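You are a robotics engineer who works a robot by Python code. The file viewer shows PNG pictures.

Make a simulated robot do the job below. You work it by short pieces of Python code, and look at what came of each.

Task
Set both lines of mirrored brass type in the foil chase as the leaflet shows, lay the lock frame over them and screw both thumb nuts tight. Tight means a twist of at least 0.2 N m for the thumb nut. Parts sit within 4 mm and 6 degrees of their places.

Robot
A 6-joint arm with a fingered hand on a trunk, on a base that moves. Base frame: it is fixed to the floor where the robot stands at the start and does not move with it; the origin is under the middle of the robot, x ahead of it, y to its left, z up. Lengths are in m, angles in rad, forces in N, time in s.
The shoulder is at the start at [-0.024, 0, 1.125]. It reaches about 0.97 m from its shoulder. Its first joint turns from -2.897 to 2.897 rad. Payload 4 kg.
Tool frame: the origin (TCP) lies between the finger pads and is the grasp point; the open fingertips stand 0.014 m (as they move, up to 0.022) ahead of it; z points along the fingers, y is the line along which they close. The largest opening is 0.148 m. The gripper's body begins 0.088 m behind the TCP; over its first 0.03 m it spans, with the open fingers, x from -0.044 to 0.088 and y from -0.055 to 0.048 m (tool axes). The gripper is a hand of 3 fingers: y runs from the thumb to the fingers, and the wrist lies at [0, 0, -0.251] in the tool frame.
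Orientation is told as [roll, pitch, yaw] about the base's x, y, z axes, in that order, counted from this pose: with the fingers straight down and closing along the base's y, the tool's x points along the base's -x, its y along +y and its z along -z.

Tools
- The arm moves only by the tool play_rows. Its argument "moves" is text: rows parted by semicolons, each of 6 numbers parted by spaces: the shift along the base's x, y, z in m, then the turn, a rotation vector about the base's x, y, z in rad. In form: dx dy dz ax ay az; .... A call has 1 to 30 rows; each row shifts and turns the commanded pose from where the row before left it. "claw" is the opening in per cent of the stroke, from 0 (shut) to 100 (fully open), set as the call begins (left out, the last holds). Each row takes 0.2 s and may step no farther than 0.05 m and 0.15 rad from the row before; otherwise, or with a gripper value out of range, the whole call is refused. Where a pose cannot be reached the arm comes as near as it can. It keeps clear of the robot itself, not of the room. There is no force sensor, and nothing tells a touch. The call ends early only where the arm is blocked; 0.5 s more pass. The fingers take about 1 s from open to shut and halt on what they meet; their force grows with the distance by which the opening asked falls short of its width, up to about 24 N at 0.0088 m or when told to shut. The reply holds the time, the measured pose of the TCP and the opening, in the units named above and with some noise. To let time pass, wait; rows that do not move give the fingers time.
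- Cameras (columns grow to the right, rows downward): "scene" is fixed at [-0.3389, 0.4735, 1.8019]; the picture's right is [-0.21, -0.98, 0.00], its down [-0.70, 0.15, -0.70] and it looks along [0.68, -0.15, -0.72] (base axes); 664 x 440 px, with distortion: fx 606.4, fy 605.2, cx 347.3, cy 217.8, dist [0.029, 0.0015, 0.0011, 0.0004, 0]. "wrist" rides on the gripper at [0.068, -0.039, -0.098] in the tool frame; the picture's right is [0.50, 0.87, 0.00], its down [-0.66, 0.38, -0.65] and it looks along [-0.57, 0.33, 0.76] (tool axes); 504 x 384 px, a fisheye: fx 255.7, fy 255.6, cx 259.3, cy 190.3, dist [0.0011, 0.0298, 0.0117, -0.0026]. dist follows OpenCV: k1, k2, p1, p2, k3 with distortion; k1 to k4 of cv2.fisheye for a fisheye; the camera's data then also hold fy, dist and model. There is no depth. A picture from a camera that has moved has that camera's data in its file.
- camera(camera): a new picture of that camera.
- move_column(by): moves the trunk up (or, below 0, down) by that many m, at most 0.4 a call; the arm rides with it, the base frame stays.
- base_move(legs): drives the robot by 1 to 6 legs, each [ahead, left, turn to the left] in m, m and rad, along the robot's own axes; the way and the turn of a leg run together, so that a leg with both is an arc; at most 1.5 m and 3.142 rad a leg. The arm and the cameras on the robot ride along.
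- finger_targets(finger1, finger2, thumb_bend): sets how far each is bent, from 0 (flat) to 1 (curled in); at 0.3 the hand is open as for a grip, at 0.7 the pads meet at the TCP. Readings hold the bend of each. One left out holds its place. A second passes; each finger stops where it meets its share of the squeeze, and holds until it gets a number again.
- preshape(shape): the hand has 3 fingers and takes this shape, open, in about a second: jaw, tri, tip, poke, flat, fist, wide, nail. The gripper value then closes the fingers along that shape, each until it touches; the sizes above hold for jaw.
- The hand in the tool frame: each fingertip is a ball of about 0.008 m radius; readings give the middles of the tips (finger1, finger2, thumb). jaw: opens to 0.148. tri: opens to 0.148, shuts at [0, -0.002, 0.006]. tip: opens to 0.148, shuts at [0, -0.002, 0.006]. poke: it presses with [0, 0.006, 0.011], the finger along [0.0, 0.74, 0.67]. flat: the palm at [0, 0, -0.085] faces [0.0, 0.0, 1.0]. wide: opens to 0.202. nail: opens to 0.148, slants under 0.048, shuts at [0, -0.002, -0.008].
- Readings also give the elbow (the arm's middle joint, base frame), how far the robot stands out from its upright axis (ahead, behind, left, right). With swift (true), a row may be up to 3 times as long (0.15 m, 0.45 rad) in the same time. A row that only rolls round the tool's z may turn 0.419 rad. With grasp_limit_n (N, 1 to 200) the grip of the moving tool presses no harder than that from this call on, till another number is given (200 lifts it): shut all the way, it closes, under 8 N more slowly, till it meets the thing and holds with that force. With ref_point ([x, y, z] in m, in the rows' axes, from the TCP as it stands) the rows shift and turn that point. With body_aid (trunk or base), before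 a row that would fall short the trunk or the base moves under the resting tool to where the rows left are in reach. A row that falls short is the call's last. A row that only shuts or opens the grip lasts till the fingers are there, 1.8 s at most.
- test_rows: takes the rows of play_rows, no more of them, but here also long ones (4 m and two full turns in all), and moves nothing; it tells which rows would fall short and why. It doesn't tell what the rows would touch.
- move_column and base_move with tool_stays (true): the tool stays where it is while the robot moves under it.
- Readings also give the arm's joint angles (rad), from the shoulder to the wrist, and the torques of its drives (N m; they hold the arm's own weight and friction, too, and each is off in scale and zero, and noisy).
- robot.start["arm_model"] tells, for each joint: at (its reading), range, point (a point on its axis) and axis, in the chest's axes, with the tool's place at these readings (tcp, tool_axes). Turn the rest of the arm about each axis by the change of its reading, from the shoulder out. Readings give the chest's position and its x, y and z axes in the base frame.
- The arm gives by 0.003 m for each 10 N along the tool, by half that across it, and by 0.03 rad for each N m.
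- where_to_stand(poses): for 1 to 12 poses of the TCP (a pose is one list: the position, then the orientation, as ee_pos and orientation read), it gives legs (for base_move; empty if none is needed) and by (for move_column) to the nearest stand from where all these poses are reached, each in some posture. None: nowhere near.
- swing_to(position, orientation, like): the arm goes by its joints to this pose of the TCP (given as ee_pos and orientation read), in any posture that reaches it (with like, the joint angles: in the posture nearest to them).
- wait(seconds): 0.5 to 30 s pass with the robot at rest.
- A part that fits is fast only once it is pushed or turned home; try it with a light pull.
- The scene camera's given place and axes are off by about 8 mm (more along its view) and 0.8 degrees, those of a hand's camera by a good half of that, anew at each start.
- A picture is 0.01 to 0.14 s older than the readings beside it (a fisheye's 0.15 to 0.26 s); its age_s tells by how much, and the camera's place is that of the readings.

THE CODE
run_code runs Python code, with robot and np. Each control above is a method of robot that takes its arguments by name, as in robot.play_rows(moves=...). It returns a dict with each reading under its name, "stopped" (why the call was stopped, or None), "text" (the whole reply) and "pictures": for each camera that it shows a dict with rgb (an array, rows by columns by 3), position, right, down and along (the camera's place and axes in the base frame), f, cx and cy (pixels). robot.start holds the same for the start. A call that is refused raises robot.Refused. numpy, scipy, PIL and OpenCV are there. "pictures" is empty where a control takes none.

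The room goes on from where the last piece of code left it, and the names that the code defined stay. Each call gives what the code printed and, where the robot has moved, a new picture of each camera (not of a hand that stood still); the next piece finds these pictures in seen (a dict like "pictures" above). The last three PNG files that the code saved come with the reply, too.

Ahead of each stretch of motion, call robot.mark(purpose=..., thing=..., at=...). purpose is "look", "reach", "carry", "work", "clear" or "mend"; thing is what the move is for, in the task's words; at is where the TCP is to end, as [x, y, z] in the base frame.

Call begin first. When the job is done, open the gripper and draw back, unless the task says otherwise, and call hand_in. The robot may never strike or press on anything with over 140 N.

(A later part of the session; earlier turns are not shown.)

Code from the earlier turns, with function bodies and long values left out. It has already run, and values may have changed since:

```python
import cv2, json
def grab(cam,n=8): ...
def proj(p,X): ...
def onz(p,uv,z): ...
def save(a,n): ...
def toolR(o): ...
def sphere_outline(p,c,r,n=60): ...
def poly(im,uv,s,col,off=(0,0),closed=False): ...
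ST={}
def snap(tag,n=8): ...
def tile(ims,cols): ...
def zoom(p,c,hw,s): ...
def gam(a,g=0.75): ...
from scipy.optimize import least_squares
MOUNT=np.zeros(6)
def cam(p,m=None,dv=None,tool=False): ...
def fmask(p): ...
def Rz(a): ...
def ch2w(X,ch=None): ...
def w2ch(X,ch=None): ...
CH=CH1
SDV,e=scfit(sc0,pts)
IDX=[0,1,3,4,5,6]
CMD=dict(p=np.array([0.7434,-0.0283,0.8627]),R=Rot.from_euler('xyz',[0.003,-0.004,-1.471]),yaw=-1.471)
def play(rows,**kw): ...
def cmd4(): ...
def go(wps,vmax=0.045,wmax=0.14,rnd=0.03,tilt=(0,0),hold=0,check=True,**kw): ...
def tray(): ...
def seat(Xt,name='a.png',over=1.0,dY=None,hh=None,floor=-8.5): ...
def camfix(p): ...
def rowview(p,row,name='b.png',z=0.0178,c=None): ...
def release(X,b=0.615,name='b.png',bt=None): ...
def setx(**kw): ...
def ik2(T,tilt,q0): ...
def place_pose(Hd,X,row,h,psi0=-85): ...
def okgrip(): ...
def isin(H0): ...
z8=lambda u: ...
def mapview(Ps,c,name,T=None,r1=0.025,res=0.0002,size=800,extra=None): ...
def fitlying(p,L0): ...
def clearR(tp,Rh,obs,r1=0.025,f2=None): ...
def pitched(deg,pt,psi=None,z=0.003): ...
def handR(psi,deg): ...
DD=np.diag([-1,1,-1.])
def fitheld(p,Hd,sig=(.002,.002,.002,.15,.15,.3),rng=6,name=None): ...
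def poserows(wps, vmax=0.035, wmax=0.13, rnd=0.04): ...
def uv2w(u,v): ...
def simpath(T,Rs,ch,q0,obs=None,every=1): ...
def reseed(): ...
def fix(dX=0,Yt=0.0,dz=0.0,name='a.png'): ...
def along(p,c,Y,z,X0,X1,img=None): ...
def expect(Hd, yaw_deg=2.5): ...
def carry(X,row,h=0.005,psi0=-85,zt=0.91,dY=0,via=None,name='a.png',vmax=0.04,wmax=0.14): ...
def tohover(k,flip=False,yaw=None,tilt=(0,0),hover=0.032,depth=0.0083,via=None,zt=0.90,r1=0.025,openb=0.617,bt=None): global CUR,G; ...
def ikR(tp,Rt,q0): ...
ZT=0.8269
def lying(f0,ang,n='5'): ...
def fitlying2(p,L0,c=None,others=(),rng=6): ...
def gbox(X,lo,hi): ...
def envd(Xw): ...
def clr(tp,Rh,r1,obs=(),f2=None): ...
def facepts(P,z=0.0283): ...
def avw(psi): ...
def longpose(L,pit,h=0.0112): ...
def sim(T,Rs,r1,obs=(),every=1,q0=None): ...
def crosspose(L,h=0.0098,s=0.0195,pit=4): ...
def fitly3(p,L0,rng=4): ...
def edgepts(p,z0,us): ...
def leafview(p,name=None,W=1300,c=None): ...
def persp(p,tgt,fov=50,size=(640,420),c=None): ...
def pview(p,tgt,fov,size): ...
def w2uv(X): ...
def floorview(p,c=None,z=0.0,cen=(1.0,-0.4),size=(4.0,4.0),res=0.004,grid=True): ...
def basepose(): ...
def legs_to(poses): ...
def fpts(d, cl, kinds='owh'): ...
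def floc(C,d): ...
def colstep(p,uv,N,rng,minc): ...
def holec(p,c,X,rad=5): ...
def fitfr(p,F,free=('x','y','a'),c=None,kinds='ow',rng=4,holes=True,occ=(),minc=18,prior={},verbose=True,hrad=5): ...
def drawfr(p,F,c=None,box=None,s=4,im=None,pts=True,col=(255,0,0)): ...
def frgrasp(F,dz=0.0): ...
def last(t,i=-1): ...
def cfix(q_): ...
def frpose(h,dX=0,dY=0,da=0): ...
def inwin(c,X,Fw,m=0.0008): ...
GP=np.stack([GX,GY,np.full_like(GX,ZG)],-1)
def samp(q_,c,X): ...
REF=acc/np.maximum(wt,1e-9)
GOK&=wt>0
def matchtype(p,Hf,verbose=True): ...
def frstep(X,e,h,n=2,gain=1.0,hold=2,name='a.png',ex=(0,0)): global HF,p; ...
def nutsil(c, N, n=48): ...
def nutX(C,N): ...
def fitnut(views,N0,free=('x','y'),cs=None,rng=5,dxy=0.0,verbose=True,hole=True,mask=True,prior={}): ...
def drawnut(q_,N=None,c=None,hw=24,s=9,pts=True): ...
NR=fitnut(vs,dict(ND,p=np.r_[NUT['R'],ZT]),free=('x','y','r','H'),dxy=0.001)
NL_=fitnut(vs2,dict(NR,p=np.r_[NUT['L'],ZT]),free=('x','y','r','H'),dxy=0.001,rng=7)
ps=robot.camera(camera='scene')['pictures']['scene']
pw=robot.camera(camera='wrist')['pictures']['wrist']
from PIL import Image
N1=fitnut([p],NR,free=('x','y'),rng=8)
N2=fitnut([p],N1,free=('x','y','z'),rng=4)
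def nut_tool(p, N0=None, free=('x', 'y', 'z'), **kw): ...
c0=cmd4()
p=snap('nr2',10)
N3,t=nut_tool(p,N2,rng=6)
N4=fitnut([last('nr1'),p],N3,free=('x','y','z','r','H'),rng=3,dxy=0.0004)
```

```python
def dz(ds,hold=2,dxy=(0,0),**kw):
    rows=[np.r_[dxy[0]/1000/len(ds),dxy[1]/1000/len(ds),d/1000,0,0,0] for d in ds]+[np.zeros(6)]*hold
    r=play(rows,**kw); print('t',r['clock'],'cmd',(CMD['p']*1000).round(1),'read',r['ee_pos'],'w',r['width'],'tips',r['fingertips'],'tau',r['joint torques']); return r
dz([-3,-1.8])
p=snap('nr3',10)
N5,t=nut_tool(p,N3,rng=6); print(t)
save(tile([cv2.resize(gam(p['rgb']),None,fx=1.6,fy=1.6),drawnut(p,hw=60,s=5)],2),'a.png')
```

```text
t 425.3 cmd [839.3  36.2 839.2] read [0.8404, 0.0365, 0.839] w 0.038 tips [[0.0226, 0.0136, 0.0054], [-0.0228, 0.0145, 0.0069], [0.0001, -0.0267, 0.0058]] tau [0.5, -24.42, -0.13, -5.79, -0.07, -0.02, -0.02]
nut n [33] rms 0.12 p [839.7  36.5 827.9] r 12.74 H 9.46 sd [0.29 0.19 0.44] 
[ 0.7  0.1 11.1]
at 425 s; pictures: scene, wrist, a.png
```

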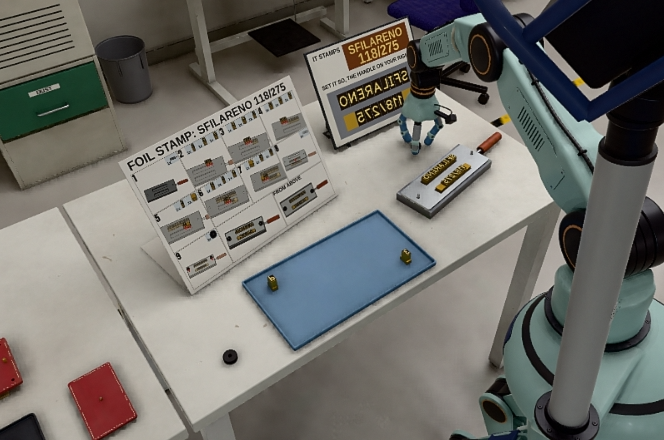

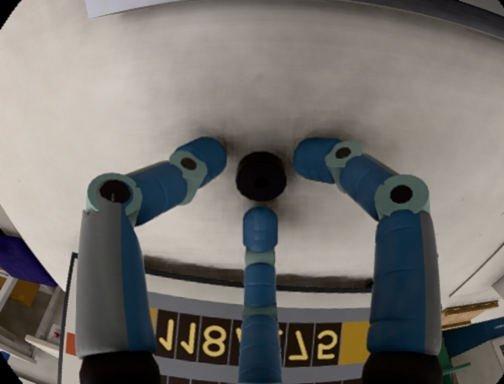

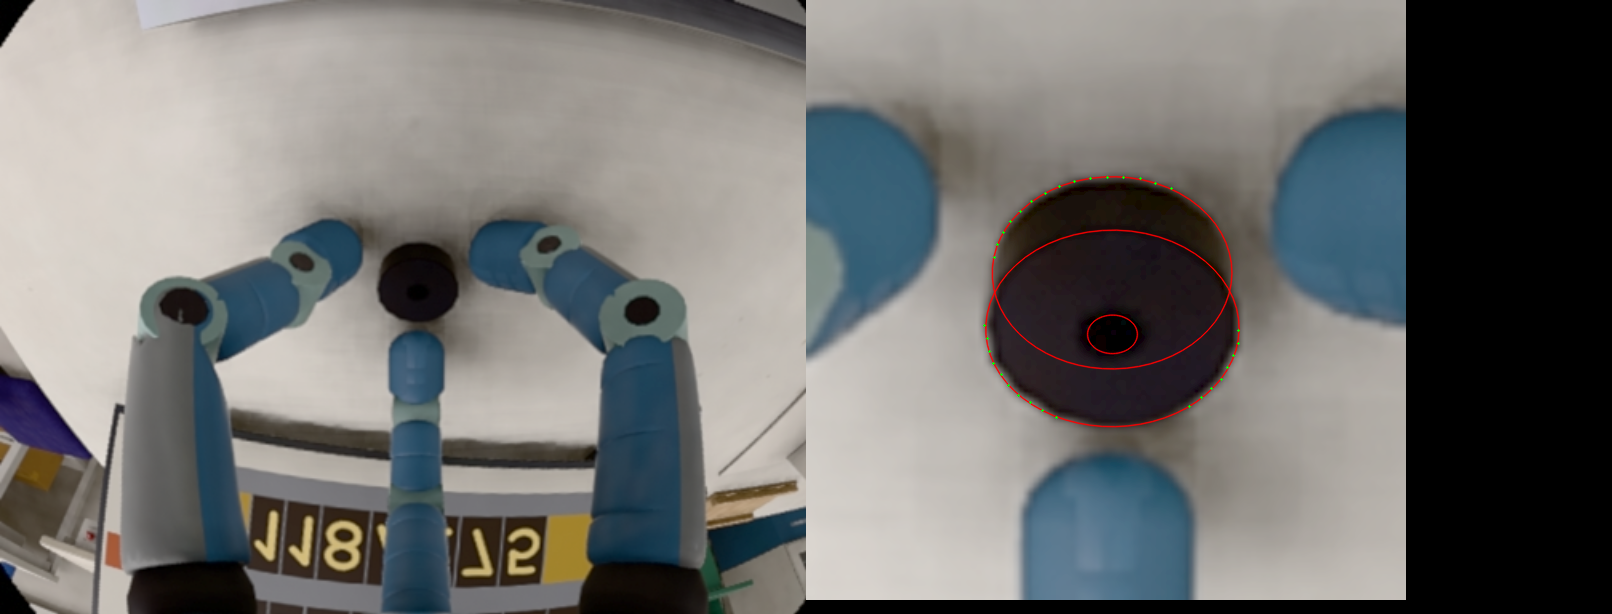

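```python
dz([-1.5])
p=snap('nr4',10)
N6,t=nut_tool(p,N5,rng=4); print(t)
```

```text
t 426.0 cmd [839.3  36.2 837.7] read [0.8392, 0.0372, 0.838] w 0.038 tips [[0.0226, 0.0136, 0.0054], [-0.0228, 0.0145, 0.0069], [0.0001, -0.0267, 0.0058]] tau [0.54, -24.15, -0.15, -5.95, -0.04, -0.04, -0.01]
nut n [32] rms 0.13 p [838.5  37.3 828.8] r 12.74 H 9.46 sd [0.3  0.19 0.45] 
[0.7 0.1 9.2]
at 426 s; pictures: scene, wrist
```

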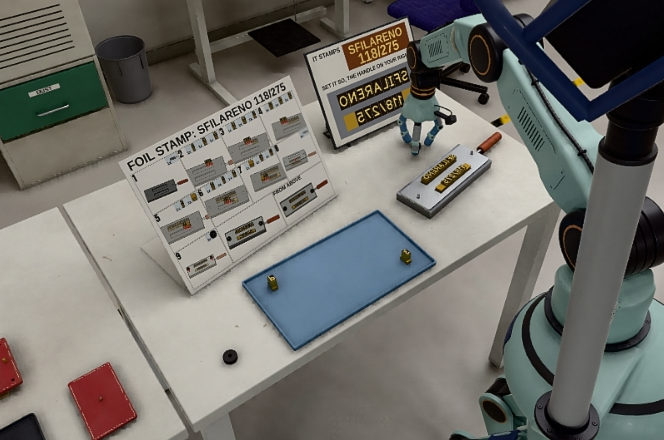

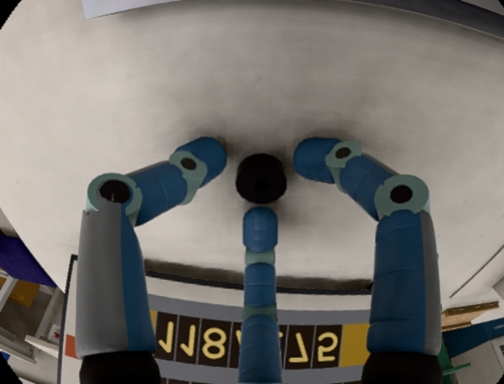

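```python
def fshift(a,b,pts=((188,163),(343,152),(260,247)),hw=9):
    out=[]
    for (x,y) in pts:
        A=cv2.cvtColor(a['rgb'],cv2.COLOR_RGB2GRAY).astype(np.float32); B=cv2.cvtColor(b['rgb'],cv2.COLOR_RGB2GRAY).astype(np.float32)
        T_=A[y-hw:y+hw+1,x-hw:x+hw+1]; Wm=np.float32([[1,0,x-hw],[0,1,y-hw]])
        try:
            _,Wm=cv2.findTransformECC(T_,B,Wm,cv2.MOTION_TRANSLATION,(3,50,1e-5),None,1); out.append((round(float(Wm[0,2]-x+hw),2),round(float(Wm[1,2]-y+hw),2)))
        except Exception as e: out.append(None)
    return out
print(fshift(last('nr2'),last('nr3')),fshift(last('nr3'),last('nr4')))
Nn=fitnut([last('nr1'),last('nr2'),last('nr3'),last('nr4')],N6,free=('x','y','z','r','H'),rng=3,dxy=0.0005)
for t_ in('nr1','nr2','nr3','nr4'):
    q=last(t_); print(((q['nut']['p']-q['tp'])@toolR(q['to'])*1000).round(1))
save(tile([zoom(dict(rgb=gam(last(t_)['rgb'])),(260,185),80,4.5) for t_ in('nr3','nr4')],2),'a.png')
```

```text
[(0.03, 0.0), (-0.02, -0.02), (0.02, -0.11)] [(-0.03, 0.01), (0.05, -0.03), (-0.33, -0.05)]
nut n [47, 46, 33, 32] rms 0.13 p [839.6  37.1 827.5] r 12.86 H 9.48 sd [1.58 1.11 2.68 0.3  0.35] 
[-2.3 -3.2 34.7]
[ 0.4  0.4 16.4]
[ 0.4  0.3 11.7]
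[-0.   0.5 10.3]
at 426 s; pictures: a.png
```

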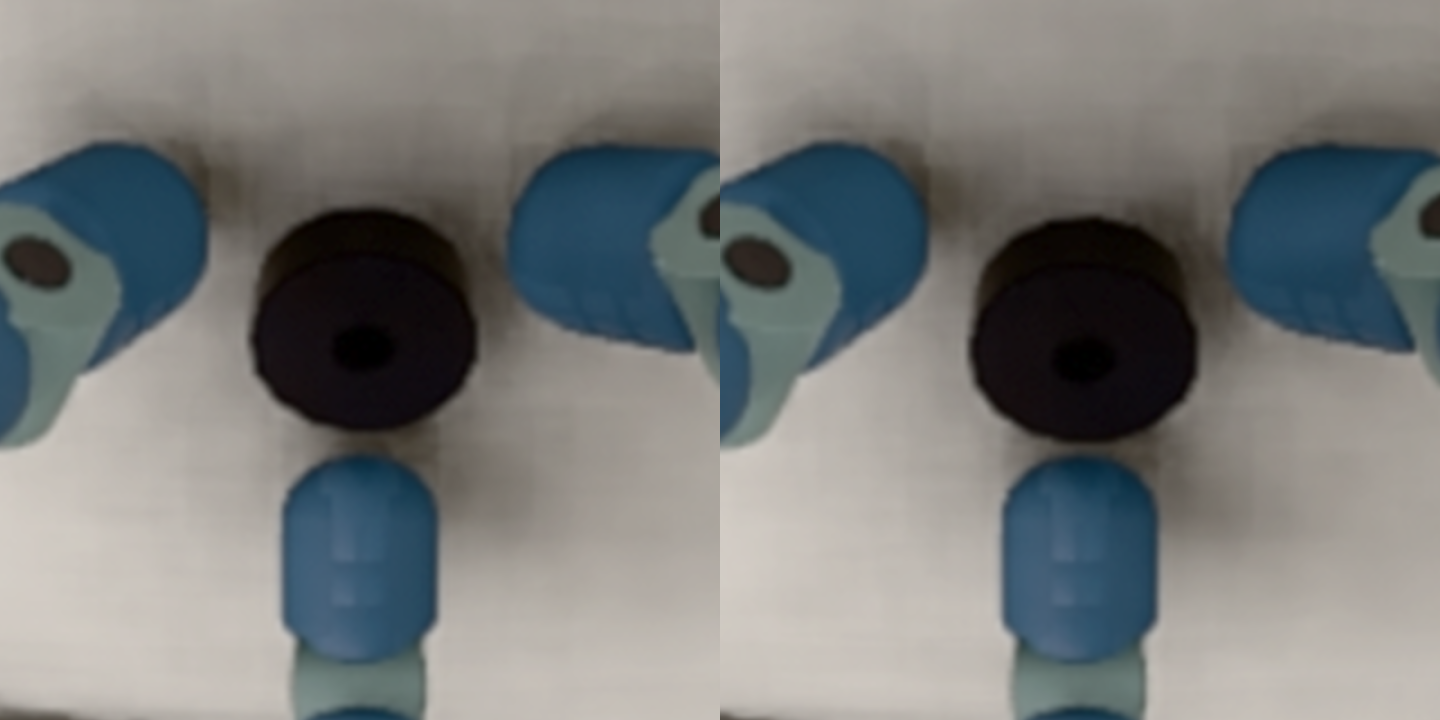

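```python
dz([-1.2])
p=snap('nr5',10)
N7,t=nut_tool(p,dict(Nn),rng=4); print(t, fshift(last('nr4'),p))
```

```text
t 426.7 cmd [839.3  36.2 836.5] read [0.8406, 0.0369, 0.8356] w 0.038 tips [[0.0226, 0.0136, 0.0054], [-0.0228, 0.0145, 0.0069], [0.0001, -0.0267, 0.0058]] tau [0.53, -24.02, -0.25, -5.75, -0.07, -0.02, -0.02]
nut n [33] rms 0.12 p [840.5  37.4 826.5] r 12.86 H 9.48 sd [0.29 0.19 0.44] 
[0.1 0.5 9.1] [(0.04, 0.01), (-0.03, 0.01), (0.36, -0.05)]
at 427 s; pictures: scene, wrist
```

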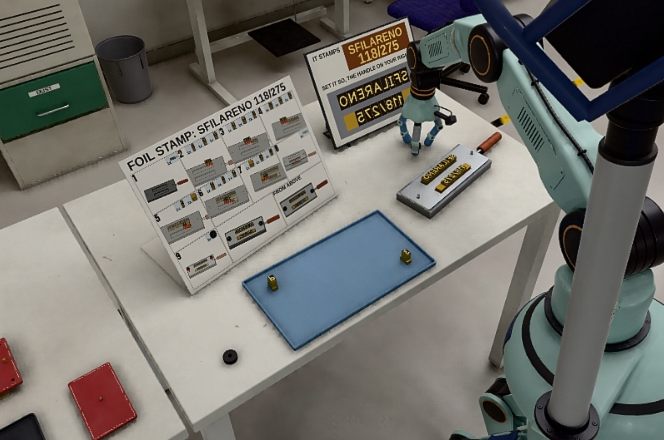

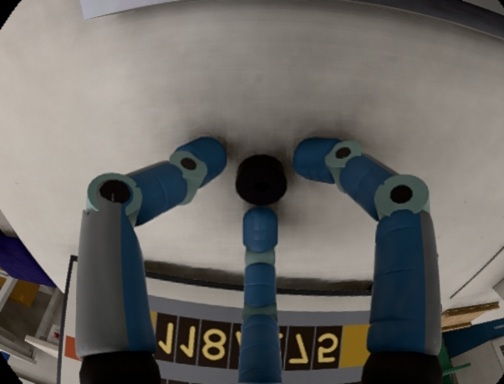

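```python
dz([-1.3])
p=snap('nr6',10)
N8,t=nut_tool(p,dict(N7),rng=4); print(t, fshift(last('nr5'),p))
```

```text
t 427.4 cmd [839.3  36.2 835.2] read [0.8394, 0.0381, 0.8361] w 0.038 tips [[0.0226, 0.0136, 0.0054], [-0.0228, 0.0145, 0.0069], [0.0001, -0.0267, 0.0058]] tau [0.63, -24.13, -0.12, -5.95, -0.06, 0.0, -0.02]
nut n [32] rms 0.12 p [839.1  38.5 828. ] r 12.86 H 9.48 sd [0.29 0.19 0.43] 
[0.2 0.4 8.1] [(-0.03, -0.02), (0.02, 0.01), (0.0, -0.09)]
at 427 s; pictures: scene, wrist
```

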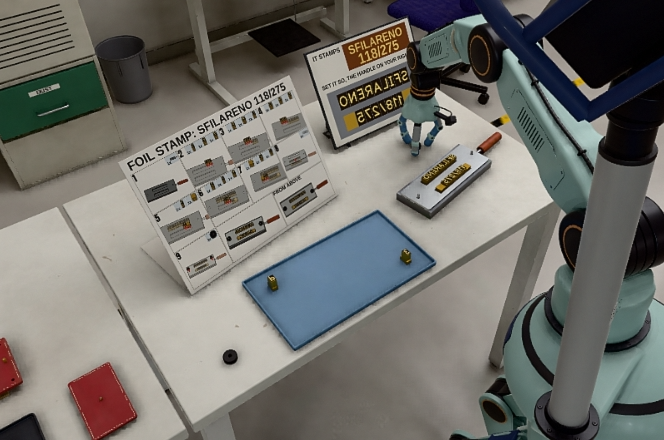

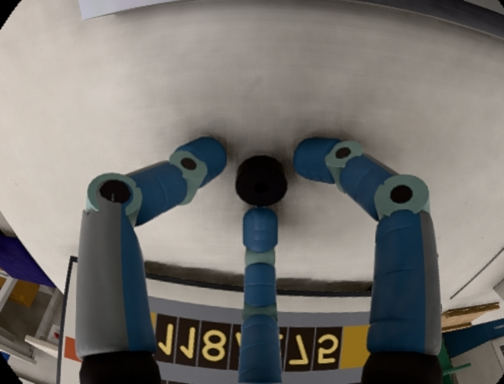

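```python
p=last('nr6'); ct_=cam(p,tool=True); s=7; b=(180,120)
im=gam(cv2.resize(p['rgb'][b[1]:b[1]+130,b[0]:b[0]+170],None,fx=s,fy=s,interpolation=cv2.INTER_CUBIC),0.6)
for t in p['tips']:
    for dzz,col in((0,(255,0,0)),(-0.0033,(0,255,0))):
        poly(im,sphere_outline(ct_,t+(0,0,dzz),0.008,40),s,col,b,True)
save(im,'a.png'); print(ct_['position'],MOUNT)
q=ps=grab('scene',8); q['dv']=SDV
save(zoom(dict(rgb=gam(q['rgb'])),(416,140),30,12),'b.png')
```

```text
[ 0.07022821 -0.04128884 -0.09800099] [ 1.82821391e-03 -1.78883682e-03 -9.85889271e-07 -8.05898718e-04
 -4.13166046e-04 -3.34840710e-03]
at 427 s; pictures: a.png, b.png
```

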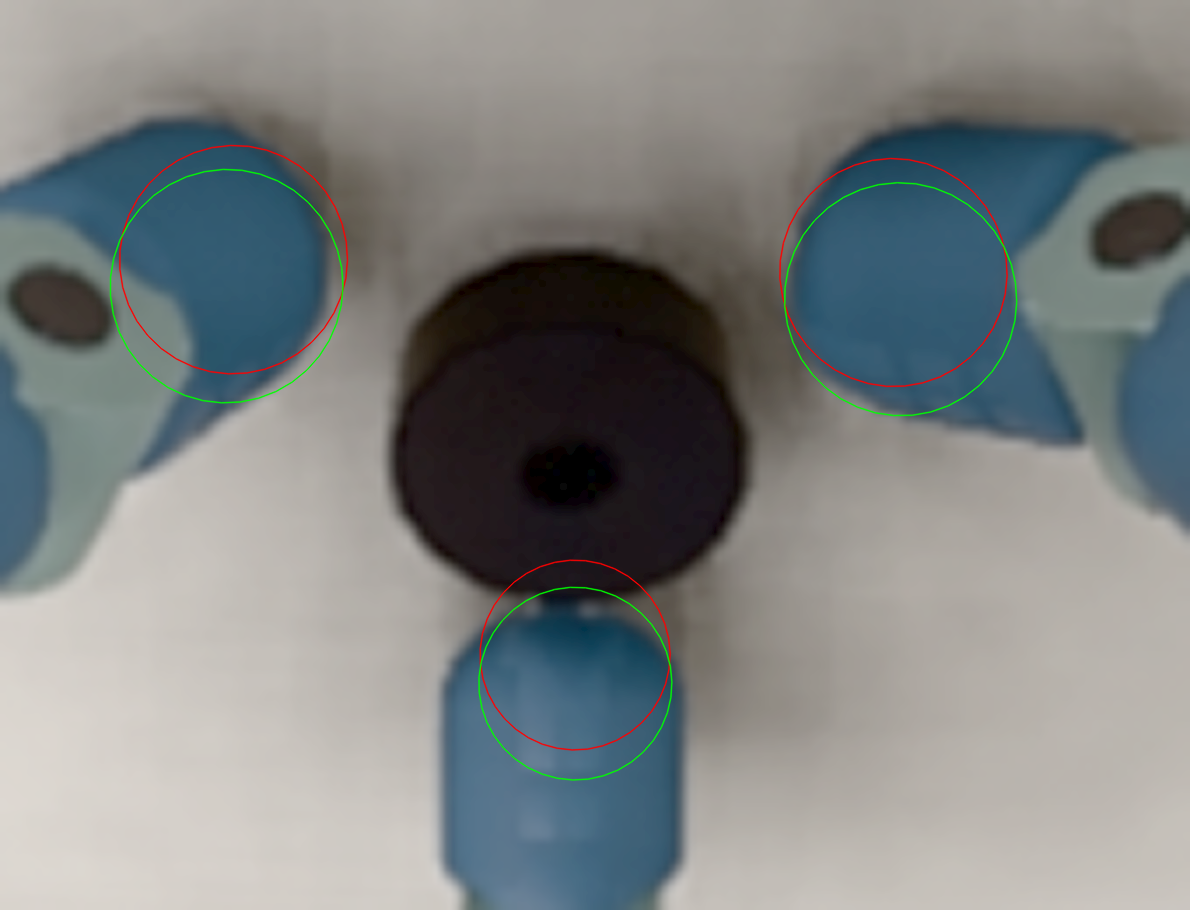

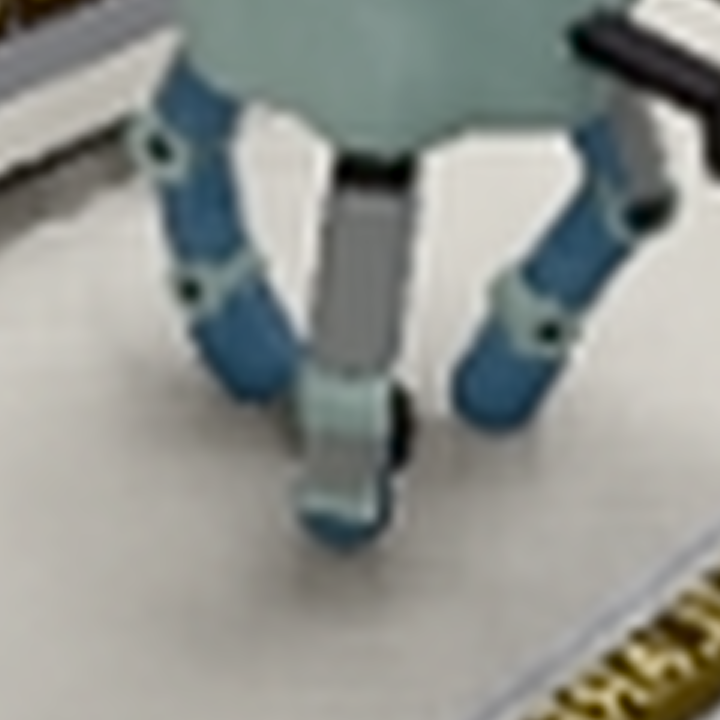

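```python
dz([-1.6])
p=snap('nr7',10)
N9,t=nut_tool(p,dict(N8),rng=4); print(t, fshift(last('nr6'),p))
```

```text
t 428.1 cmd [839.3  36.2 833.6] read [0.8394, 0.0379, 0.8356] w 0.0381 tips [[0.0226, 0.0136, 0.0054], [-0.0228, 0.0145, 0.0069], [0.0001, -0.0267, 0.0058]] tau [0.11, -21.9, -0.05, -5.23, 0.03, -0.05, 0.02]
nut n [32] rms 0.13 p [839.3  38.6 827.8] r 12.86 H 9.48 sd [0.3  0.19 0.43] 
[0.1 0.7 7.8] [(0.25, 0.3), (0.1, -0.02), (0.07, 0.06)]
at 428 s; pictures: scene, wrist
```

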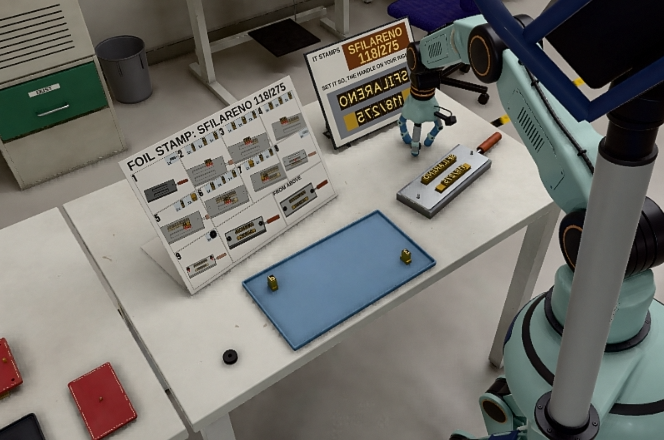

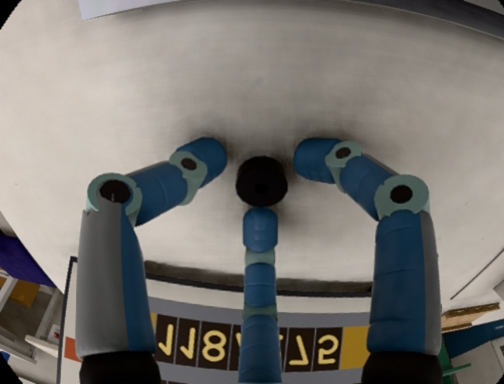

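```python
dz([0.9],hold=7,claw=0,grasp_limit_n=14)
p=snap('nr8',10)
N10,t=nut_tool(p,dict(N9),rng=5); print(t, ST['bend'])
save(tile([zoom(dict(rgb=gam(p['rgb'],0.6)),(260,185),80,5),drawnut(p,hw=50,s=8)],2),'a.png')
```

```text
t 429.9 cmd [839.3  36.2 834.5] read [0.8395, 0.0372, 0.8359] w 0.0218 tips [[0.0157, 0.0092, 0.0056], [-0.0164, 0.0094, 0.0052], [0.0006, -0.0175, 0.0064]] tau [0.5, -23.59, -0.18, -5.69, 0.0, -0.01, 0.0]
nut n [13] rms 0.11 p [837.4  36.  829.4] r 12.86 H 9.48 sd [0.49 0.36 0.64] 
[ 2.2 -1.   6.5] [0.65, 0.65, 0.64]
at 430 s; pictures: scene, wrist, a.png
```

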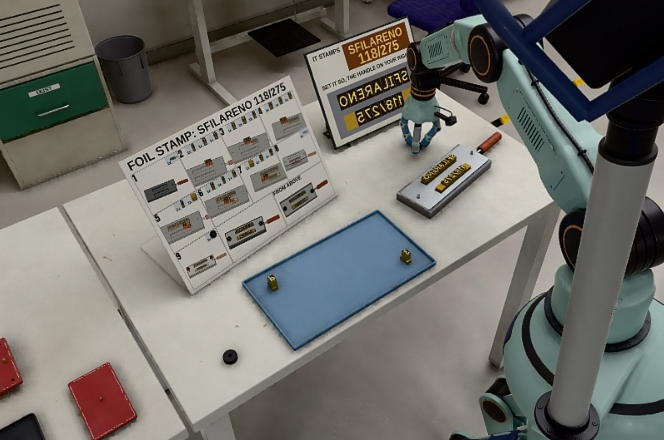

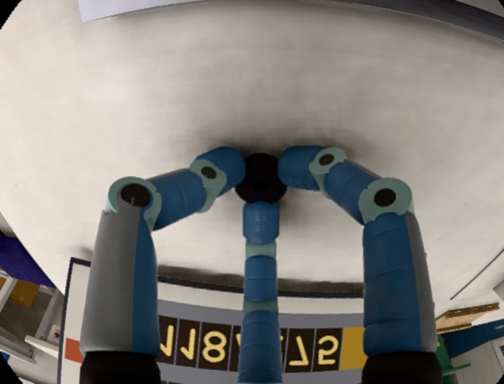

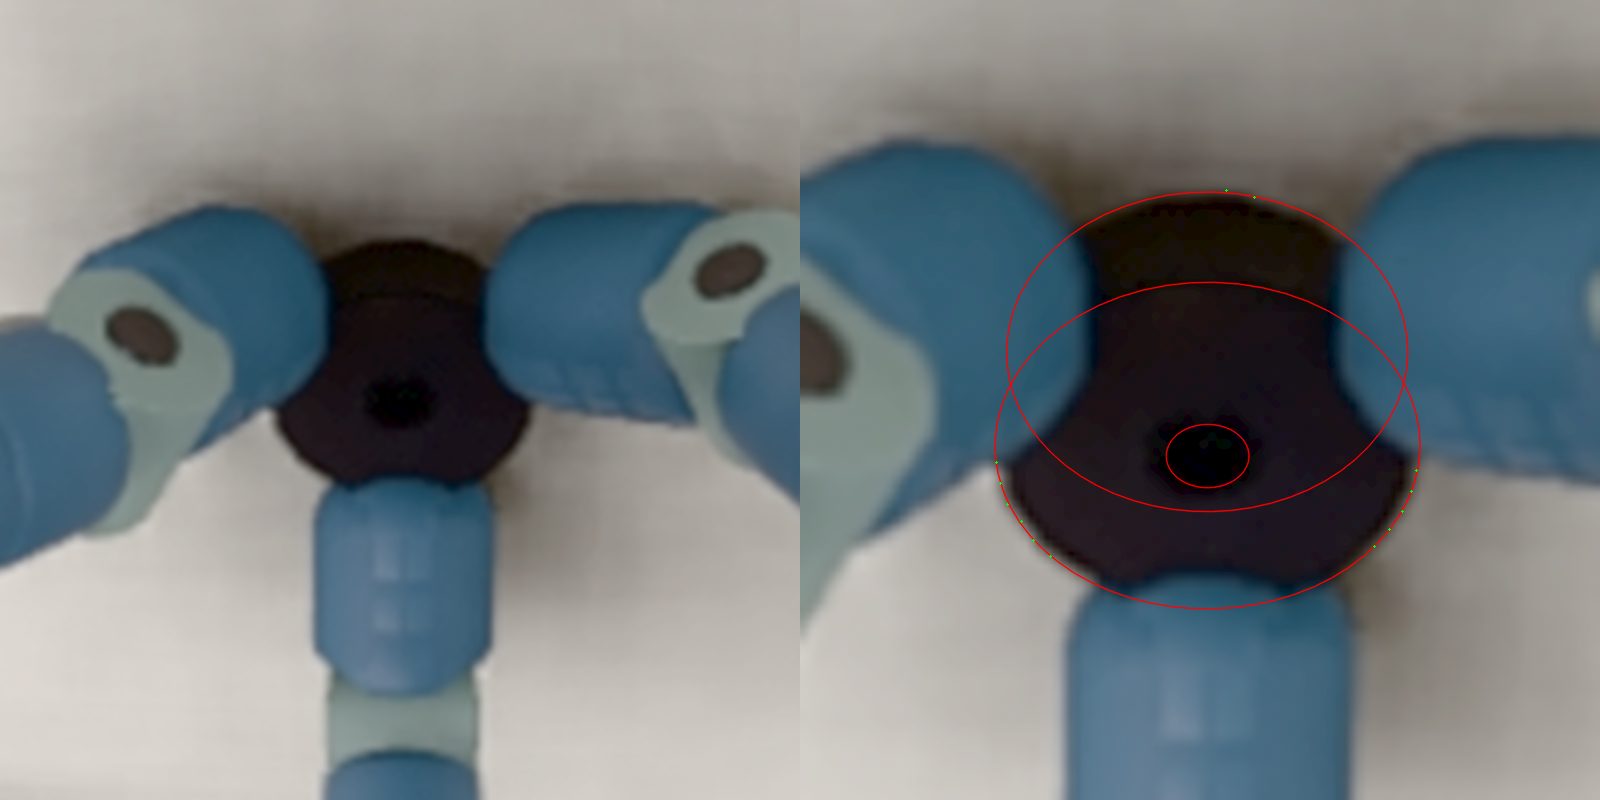

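```python
robot.mark(purpose='carry',thing='thumb nut (right)',at=[0.755,-0.077,0.872])
dz([0,0,3,6,8,8,5],hold=1)
p=snap('nr9',10)
print(fshift(last('nr8'),p,pts=((208,172),(326,159),(260,160),(260,188))), ST['bend'])
save(tile([zoom(dict(rgb=gam(last(t_)['rgb'],0.5)),(260,185),55,7) for t_ in('nr8','nr9')],2),'a.png')
```

```text
t 431.6 cmd [839.3  36.2 864.5] read [0.8406, 0.0372, 0.864] w 0.0218 tips [[0.0157, 0.0092, 0.0056], [-0.0163, 0.0088, 0.0048], [0.0006, -0.0175, 0.0064]] tau [0.81, -23.3, -0.25, -6.33, -0.05, 0.06, 0.01]
[(-0.2, -0.11), (-0.4, -0.11), (1.17, 0.41), (-0.36, 0.11)] [0.65, 0.65, 0.64]
at 432 s; pictures: scene, wrist, a.png
```

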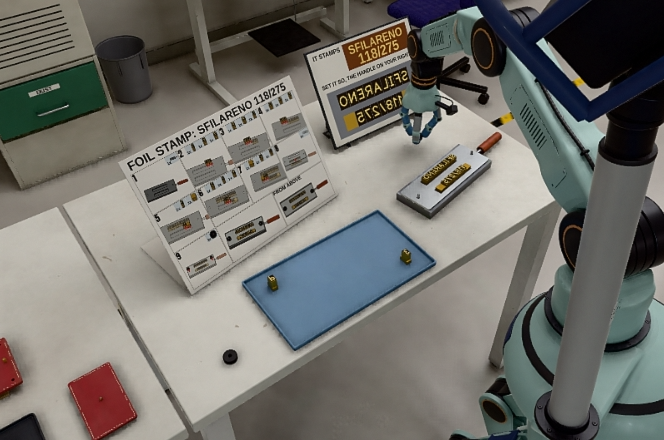

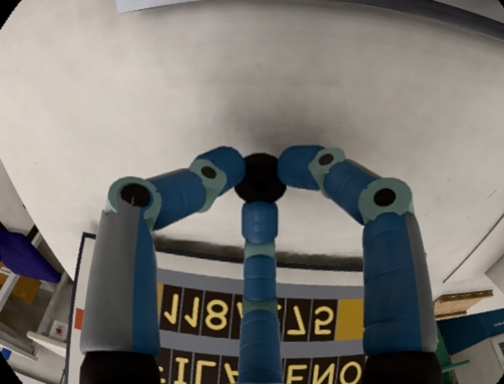

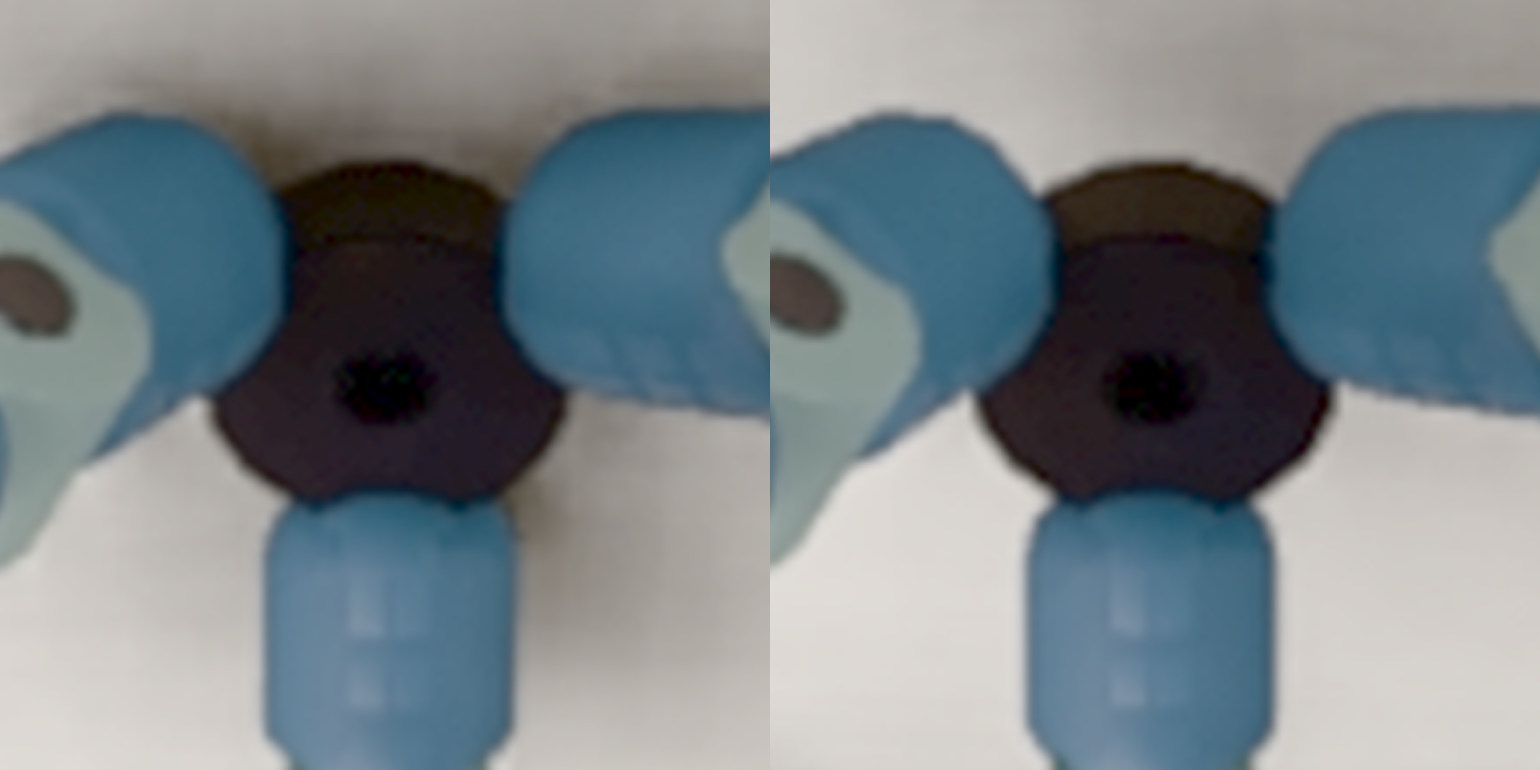

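```python
STR=ch2w([0.1077-0.0007,-0.0008,0.0143]); STL=ch2w([-0.1077-0.0007,-0.0008,0.0143]); print(STR,STL)
def q_at(p_,psi,q0=None):
    q=np.array(ST['joint angles'] if q0 is None else q0,float); c=cmd4()
    for s in np.linspace(0,1,12)[1:]:
        q,e=ikR(c[:3]+(np.array(p_)-c[:3])*s,Rz(c[3]+(psi-c[3])*s)@DD,q)
    return np.degrees(q[IDX]).round(1),round(e,5)
print(q_at(STR+(0,0,.03),np.radians(68)),q_at(STR+(0,0,.0),np.radians(68)))
psi=np.radians(68)
assert -168<q_at(STR+(0,0,.03),psi)[0][-1]<-155
c0=cmd4()
go([[c0[0]-.004,c0[1]-.006,0.893,c0[3]+.14],[STR[0]+.008,STR[1]+.010,0.902,psi-0.06],[STR[0],STR[1],0.893,psi]],vmax=0.03,rnd=0.02,hold=2)
p=snap('sr1',10); print(ST['fingertips'],ST['width'],ST['joint torques'])
save(cv2.resize(gam(p['rgb']),None,fx=2.5,fy=2.5,interpolation=cv2.INTER_CUBIC),'a.png')
save(zoom(dict(rgb=gam(p['rgb'],0.6)),(260,160),60,7),'b.png')
```

```text
[ 0.75359484 -0.07643635  0.8611998 ] [0.6283824  0.09883203 0.8611998 ]
(array([  39.7,   38.9,   91.2,    7. ,   44.2, -165.4]), np.float64(0.0)) (array([  39.4,   42. ,   91.3,    7.3,   41.1, -165.7]), np.float64(0.0))
t 434.4 pos [0.7549, -0.0771, 0.8936] ori [-0.001, -0.002, 1.188] read-cmd [ 1.3 -0.7  0.6] q [  40.   39.   91.    7.   44. -166.]
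[[0.0157, 0.0092, 0.0056], [-0.0163, 0.0088, 0.0048], [0.0006, -0.0175, 0.0064]] 0.0219 [1.1, -20.78, -0.14, -5.24, 0.04, -0.12, 0.0]
at 434 s; pictures: scene, wrist, a.png, b.png
```

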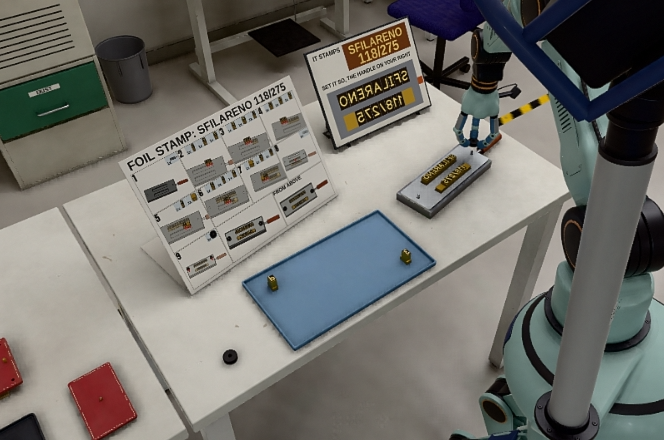

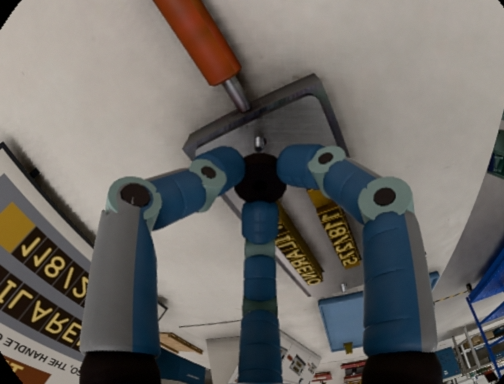

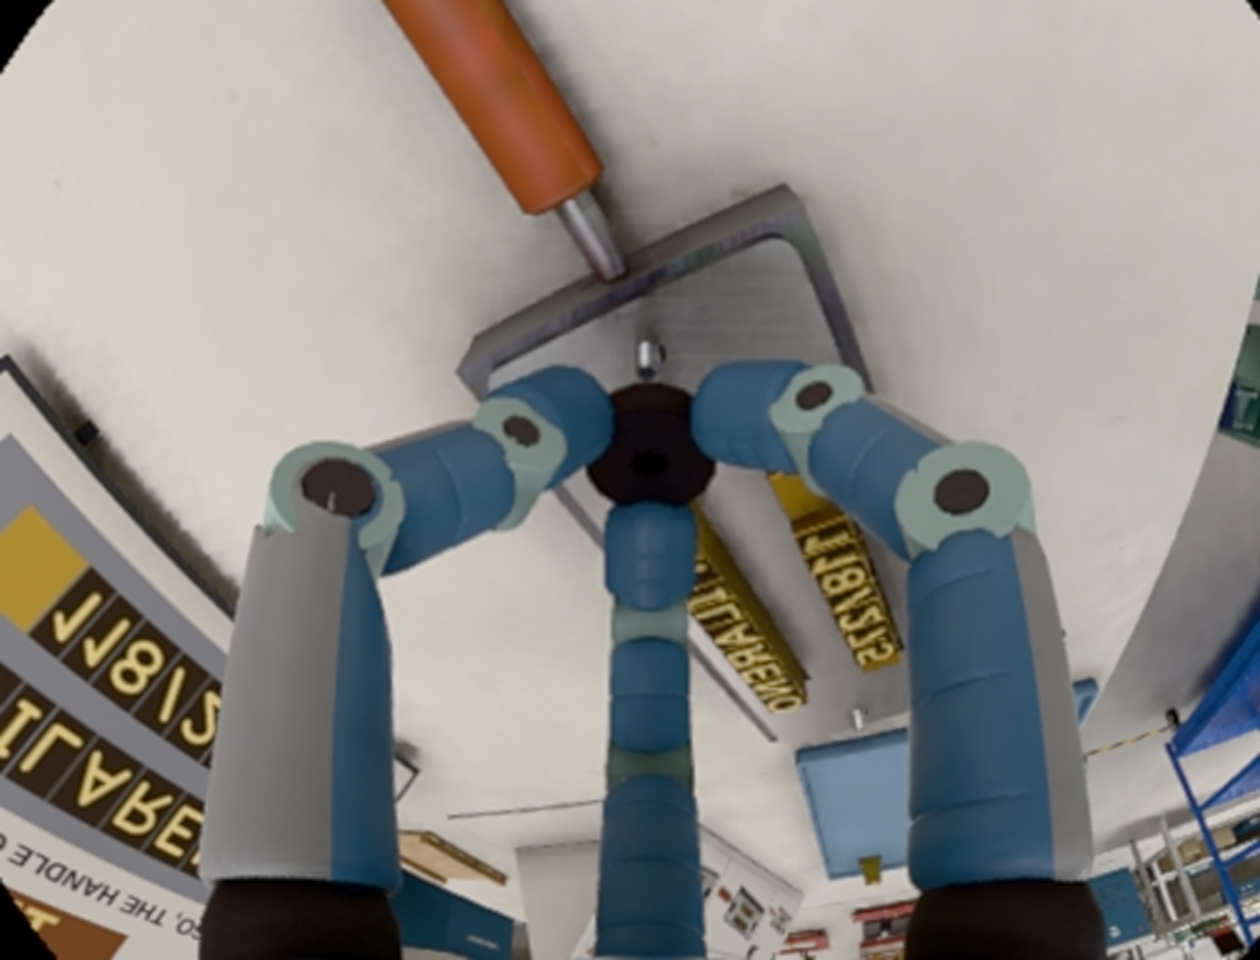

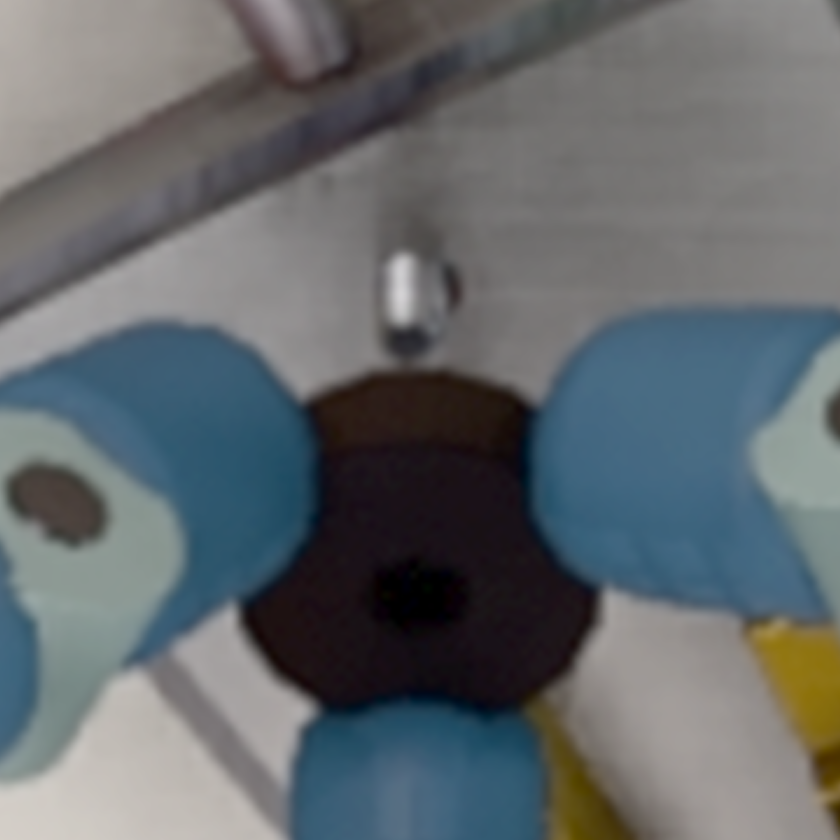

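```python
print(GP.shape,GP[GOK].min(0),GP[GOK].max(0))
def chsil(c,ch,n=40):
    o=w2ch(c['position'],ch); a,b=ch['LL']/2,ch['WW']/2; Hc=CH['o'][2]-ZT; P_=[];T_=[]
    for nrm,ext,half in(((1,0),b,a),((-1,0),b,a),((0,1),a,b),((0,-1),a,b)):
        nrm=np.array(nrm,float); tg=np.array([-nrm[1],nrm[0]]); z=-Hc if o[:2]@nrm>half else 0.
        for s in np.arange(-ext+.004,ext-.003,0.003):
            if nrm[0]>0 and abs(s)<0.02: continue
            P_.append(np.r_[nrm*half+tg*s,z]); T_.append(np.r_[tg,0])
    return np.array(P_),np.array(T_)
def locch(p,ch0=None,tex=True,verbose=True,free_z=True,c=None):
    c=c or cam(p); ch0=ch0 or CH; Rc=Rz(ch0['a']-np.pi/2); mk=lambda v:dict(ch0,o=ch0['o']+Rc@v[:3]*1e-3,a=ch0['a']+v[3]*0.01); v=np.zeros(4); fm=fmask(p).copy()
    cv2.circle(fm,(260,178),34,1,-1)
    def vis(uv,m=7):
        k=(uv[...,0]>m)&(uv[...,0]<503-m)&(uv[...,1]>m)&(uv[...,1]<383-m)&(np.hypot(uv[...,0]-259,uv[...,1]-190)<275); k[k]&=fm[np.round(uv[k][:,1]).astype(int),np.round(uv[k][:,0]).astype(int)]==0; return k
    for it,sg in enumerate((6,6,3,1.5,1.5)):
        ch=mk(v); P_,T_=chsil(c,ch); uv=proj(c,ch2w(P_,ch)); tg=proj(c,ch2w(P_+T_*1e-4,ch))-uv; tg/=np.linalg.norm(tg,axis=1)[:,None]; N=np.c_[tg[:,1],-tg[:,0]]
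        k=vis(uv); P_,uv,N=P_[k],uv[k],N[k]; o=colstep(p,uv,N,5 if it<3 else 2,50); k=~np.isnan(o); P_,uv,N=P_[k],(uv+np.nan_to_num(o)[:,None]*N)[k],N[k]
        ok=GOK&vis(proj(c,ch2w(GP,ch))); use=tex and it>0 and ok.sum()>3000; okf=ok.astype(float); B=lambda a,s:cv2.GaussianBlur(a*okf,(0,0),s)/(cv2.GaussianBlur(okf,(0,0),s)+1e-6)
        def nrm(a): a=B(a,sg)-B(a,25); return (a/np.sqrt(B(a*a,25)+1e-9))[ok][::3]
        R0=nrm(REF) if use else None
        def f(v):
            ch=mk(v); e=((proj(c,ch2w(P_,ch))-uv)*N).sum(1)/0.4; E=[np.sign(e)*np.sqrt(2*np.log1p(e*e/2))*0.5,v/(5,5,4,2)]
            if use: E.append((nrm(samp(p,c,ch2w(GP,ch))[0])-R0)*0.2)
            return np.concatenate(E)
        s_=least_squares(f,v,jac='3-point'); v=s_.x
    ch=mk(v); p['ch']=ch; p['chpts']=uv; sd=np.sqrt(np.diag(np.linalg.inv(s_.jac.T@s_.jac)))
    if verbose: print('chase n',len(uv),int(ok.sum()),'rms %.2f'%(np.std(s_.fun[:len(uv)])*.8),'ncc %.2f'%(1-np.mean((s_.fun[len(uv)+4:]/.2)**2)/2) if use else '','shift',(w2ch(ch['o'])*1e3).round(2),round(np.degrees(ch['a']-CH['a']),2),'sd',sd.round(2))
    return ch
def drawstud(im,c,ch,sx,s,b,col=(255,0,0)):
    th=np.linspace(0,2*np.pi,30)
    for z,r_ in((0.005,.0025),(0.0143,.001)): poly(im,proj(c,ch2w(np.c_[sx*0.1077+r_*np.cos(th),r_*np.sin(th),np.full(30,z)],ch)),s,col,b)
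p=last('sr1'); chA=locch(p,tex=False); chB=locch(p,tex=True); c=cam(p)
s=4; b=(170,50); im=gam(cv2.resize(p['rgb'][b[1]:b[1]+260,b[0]:b[0]+220],None,fx=s,fy=s,interpolation=cv2.INTER_CUBIC))
for u in p['chpts']: cv2.circle(im,tuple(np.round((u-b+.5)*s-.5).astype(int)),1,(0,255,0),-1)
for u in proj(c,ch2w(chsil(c,chB)[0],chB)): cv2.circle(im,tuple(np.round((u-b+.5)*s-.5).astype(int)),1,(255,0,0),-1)
for sx in(-1,1): drawstud(im,c,chB,sx,s,b)
s=22; b=(243,126); im2=gam(cv2.resize(p['rgb'][b[1]:b[1]+34,b[0]:b[0]+34],None,fx=s,fy=s,interpolation=cv2.INTER_CUBIC)); drawstud(im2,c,chB,1,s,b); drawstud(im2,c,chA,1,s,b,(0,255,0))
save(tile([im,im2],2),'a.png')
```

```text
(158, 605, 3) [-0.0605 -0.0287  0.0193] [0.0603 0.0287 0.0193]
chase n 76 68497 rms 0.23  shift [ 3.11 -1.08  0.91] 0.46 sd [0.19 0.19 0.41 0.18]
chase n 78 68653 rms 0.30 ncc 0.82 shift [ 2.98 -1.17  1.19] 0.49 sd [0.16 0.06 0.12 0.09]
at 434 s; pictures: a.png
```

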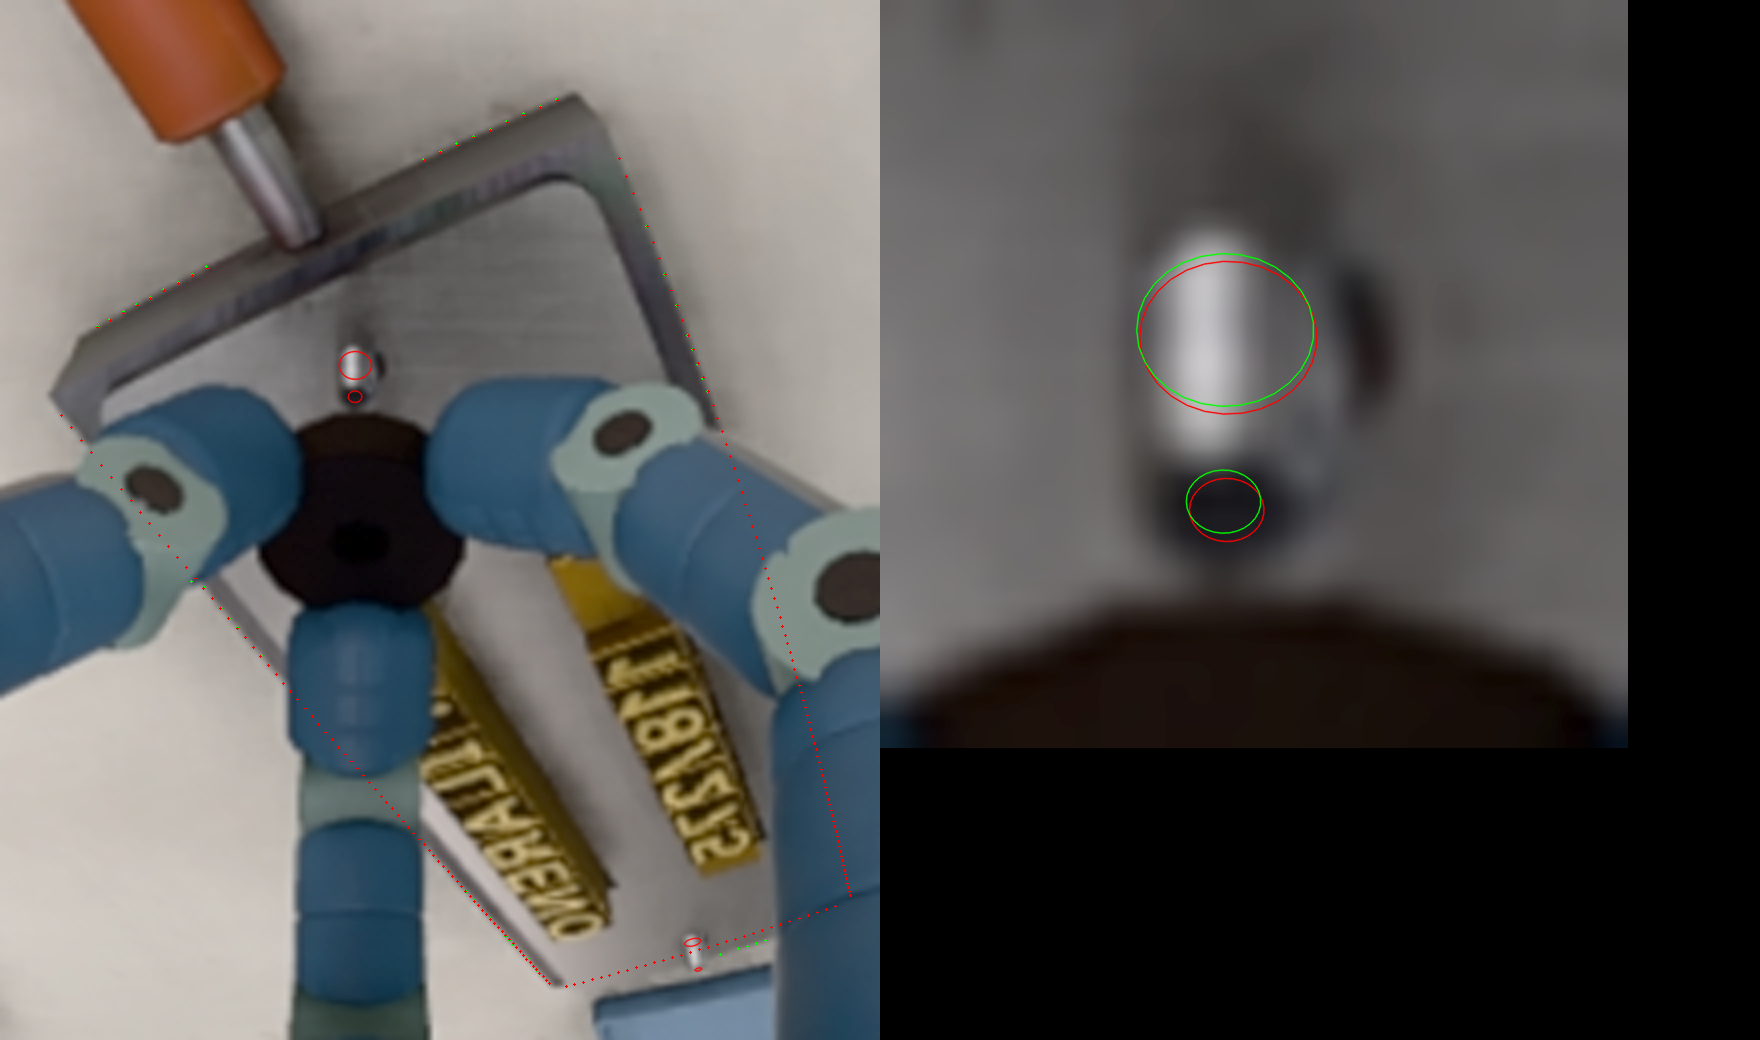

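```python
def holeuv(p,u0=(260,187),rad=9):
    g=cv2.GaussianBlur(p['rgb'].astype(np.float32).sum(2),(0,0),0.7); u=np.array(u0,float)
    for it in range(4):
        x0,y0=np.round(u).astype(int); gy,gx=np.mgrid[-rad:rad+1,-rad:rad+1]; w=g[y0-rad:y0+rad+1,x0-rad:x0+rad+1]; k=np.hypot(gx,gy*1.15)<=rad
        hi=np.percentile(w[k],75); lo=np.percentile(w[k],8); d=np.clip(((hi-w)/(hi-lo)-0.3)/0.4,0,1)*k; u=np.array([x0+(d*gx).sum()/d.sum(),y0+(d*gy).sum()/d.sum()])
    return u
def rel(p,sx,zf=8.2,fit=True,**kw):
    ch=locch(p,**kw) if fit else p['ch']; Rt=toolR(p['to']); st=ch2w([sx*0.1077,0,0.0143],ch); ct_=cam(p,tool=True); u=holeuv(p)
    nt=onz(ct_,u,(zf-9.5)/1000); nw=p['tp']+Rt@(nt+(0,0,0.0095))
    print('hole px',u.round(2),'nut top (tool)',(nt*1e3).round(2),'| stud top (tool)',((st-p['tp'])@Rt*1e3).round(2),'| stud - nut foot (world)',((st-nw)*1e3).round(2)); return st-nw
d=rel(last('sr1'),1,fit=False)
for t_ in('nr7','nr8','nr9'): print(holeuv(last(t_)))
```

```text
hole px [259.52 185.33] nut top (tool) [ 0.82 -0.73 -1.3 ] | stud top (tool) [ 1.45 -1.91 31.21] | stud - nut foot (world) [  0.9   -0.99 -23.01]
[261.22884317 187.9760789 ]
[260.03944351 185.16761326]
[259.53109843 185.27043143]
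at 434 s; pictures: none, as the robot has not moved
```

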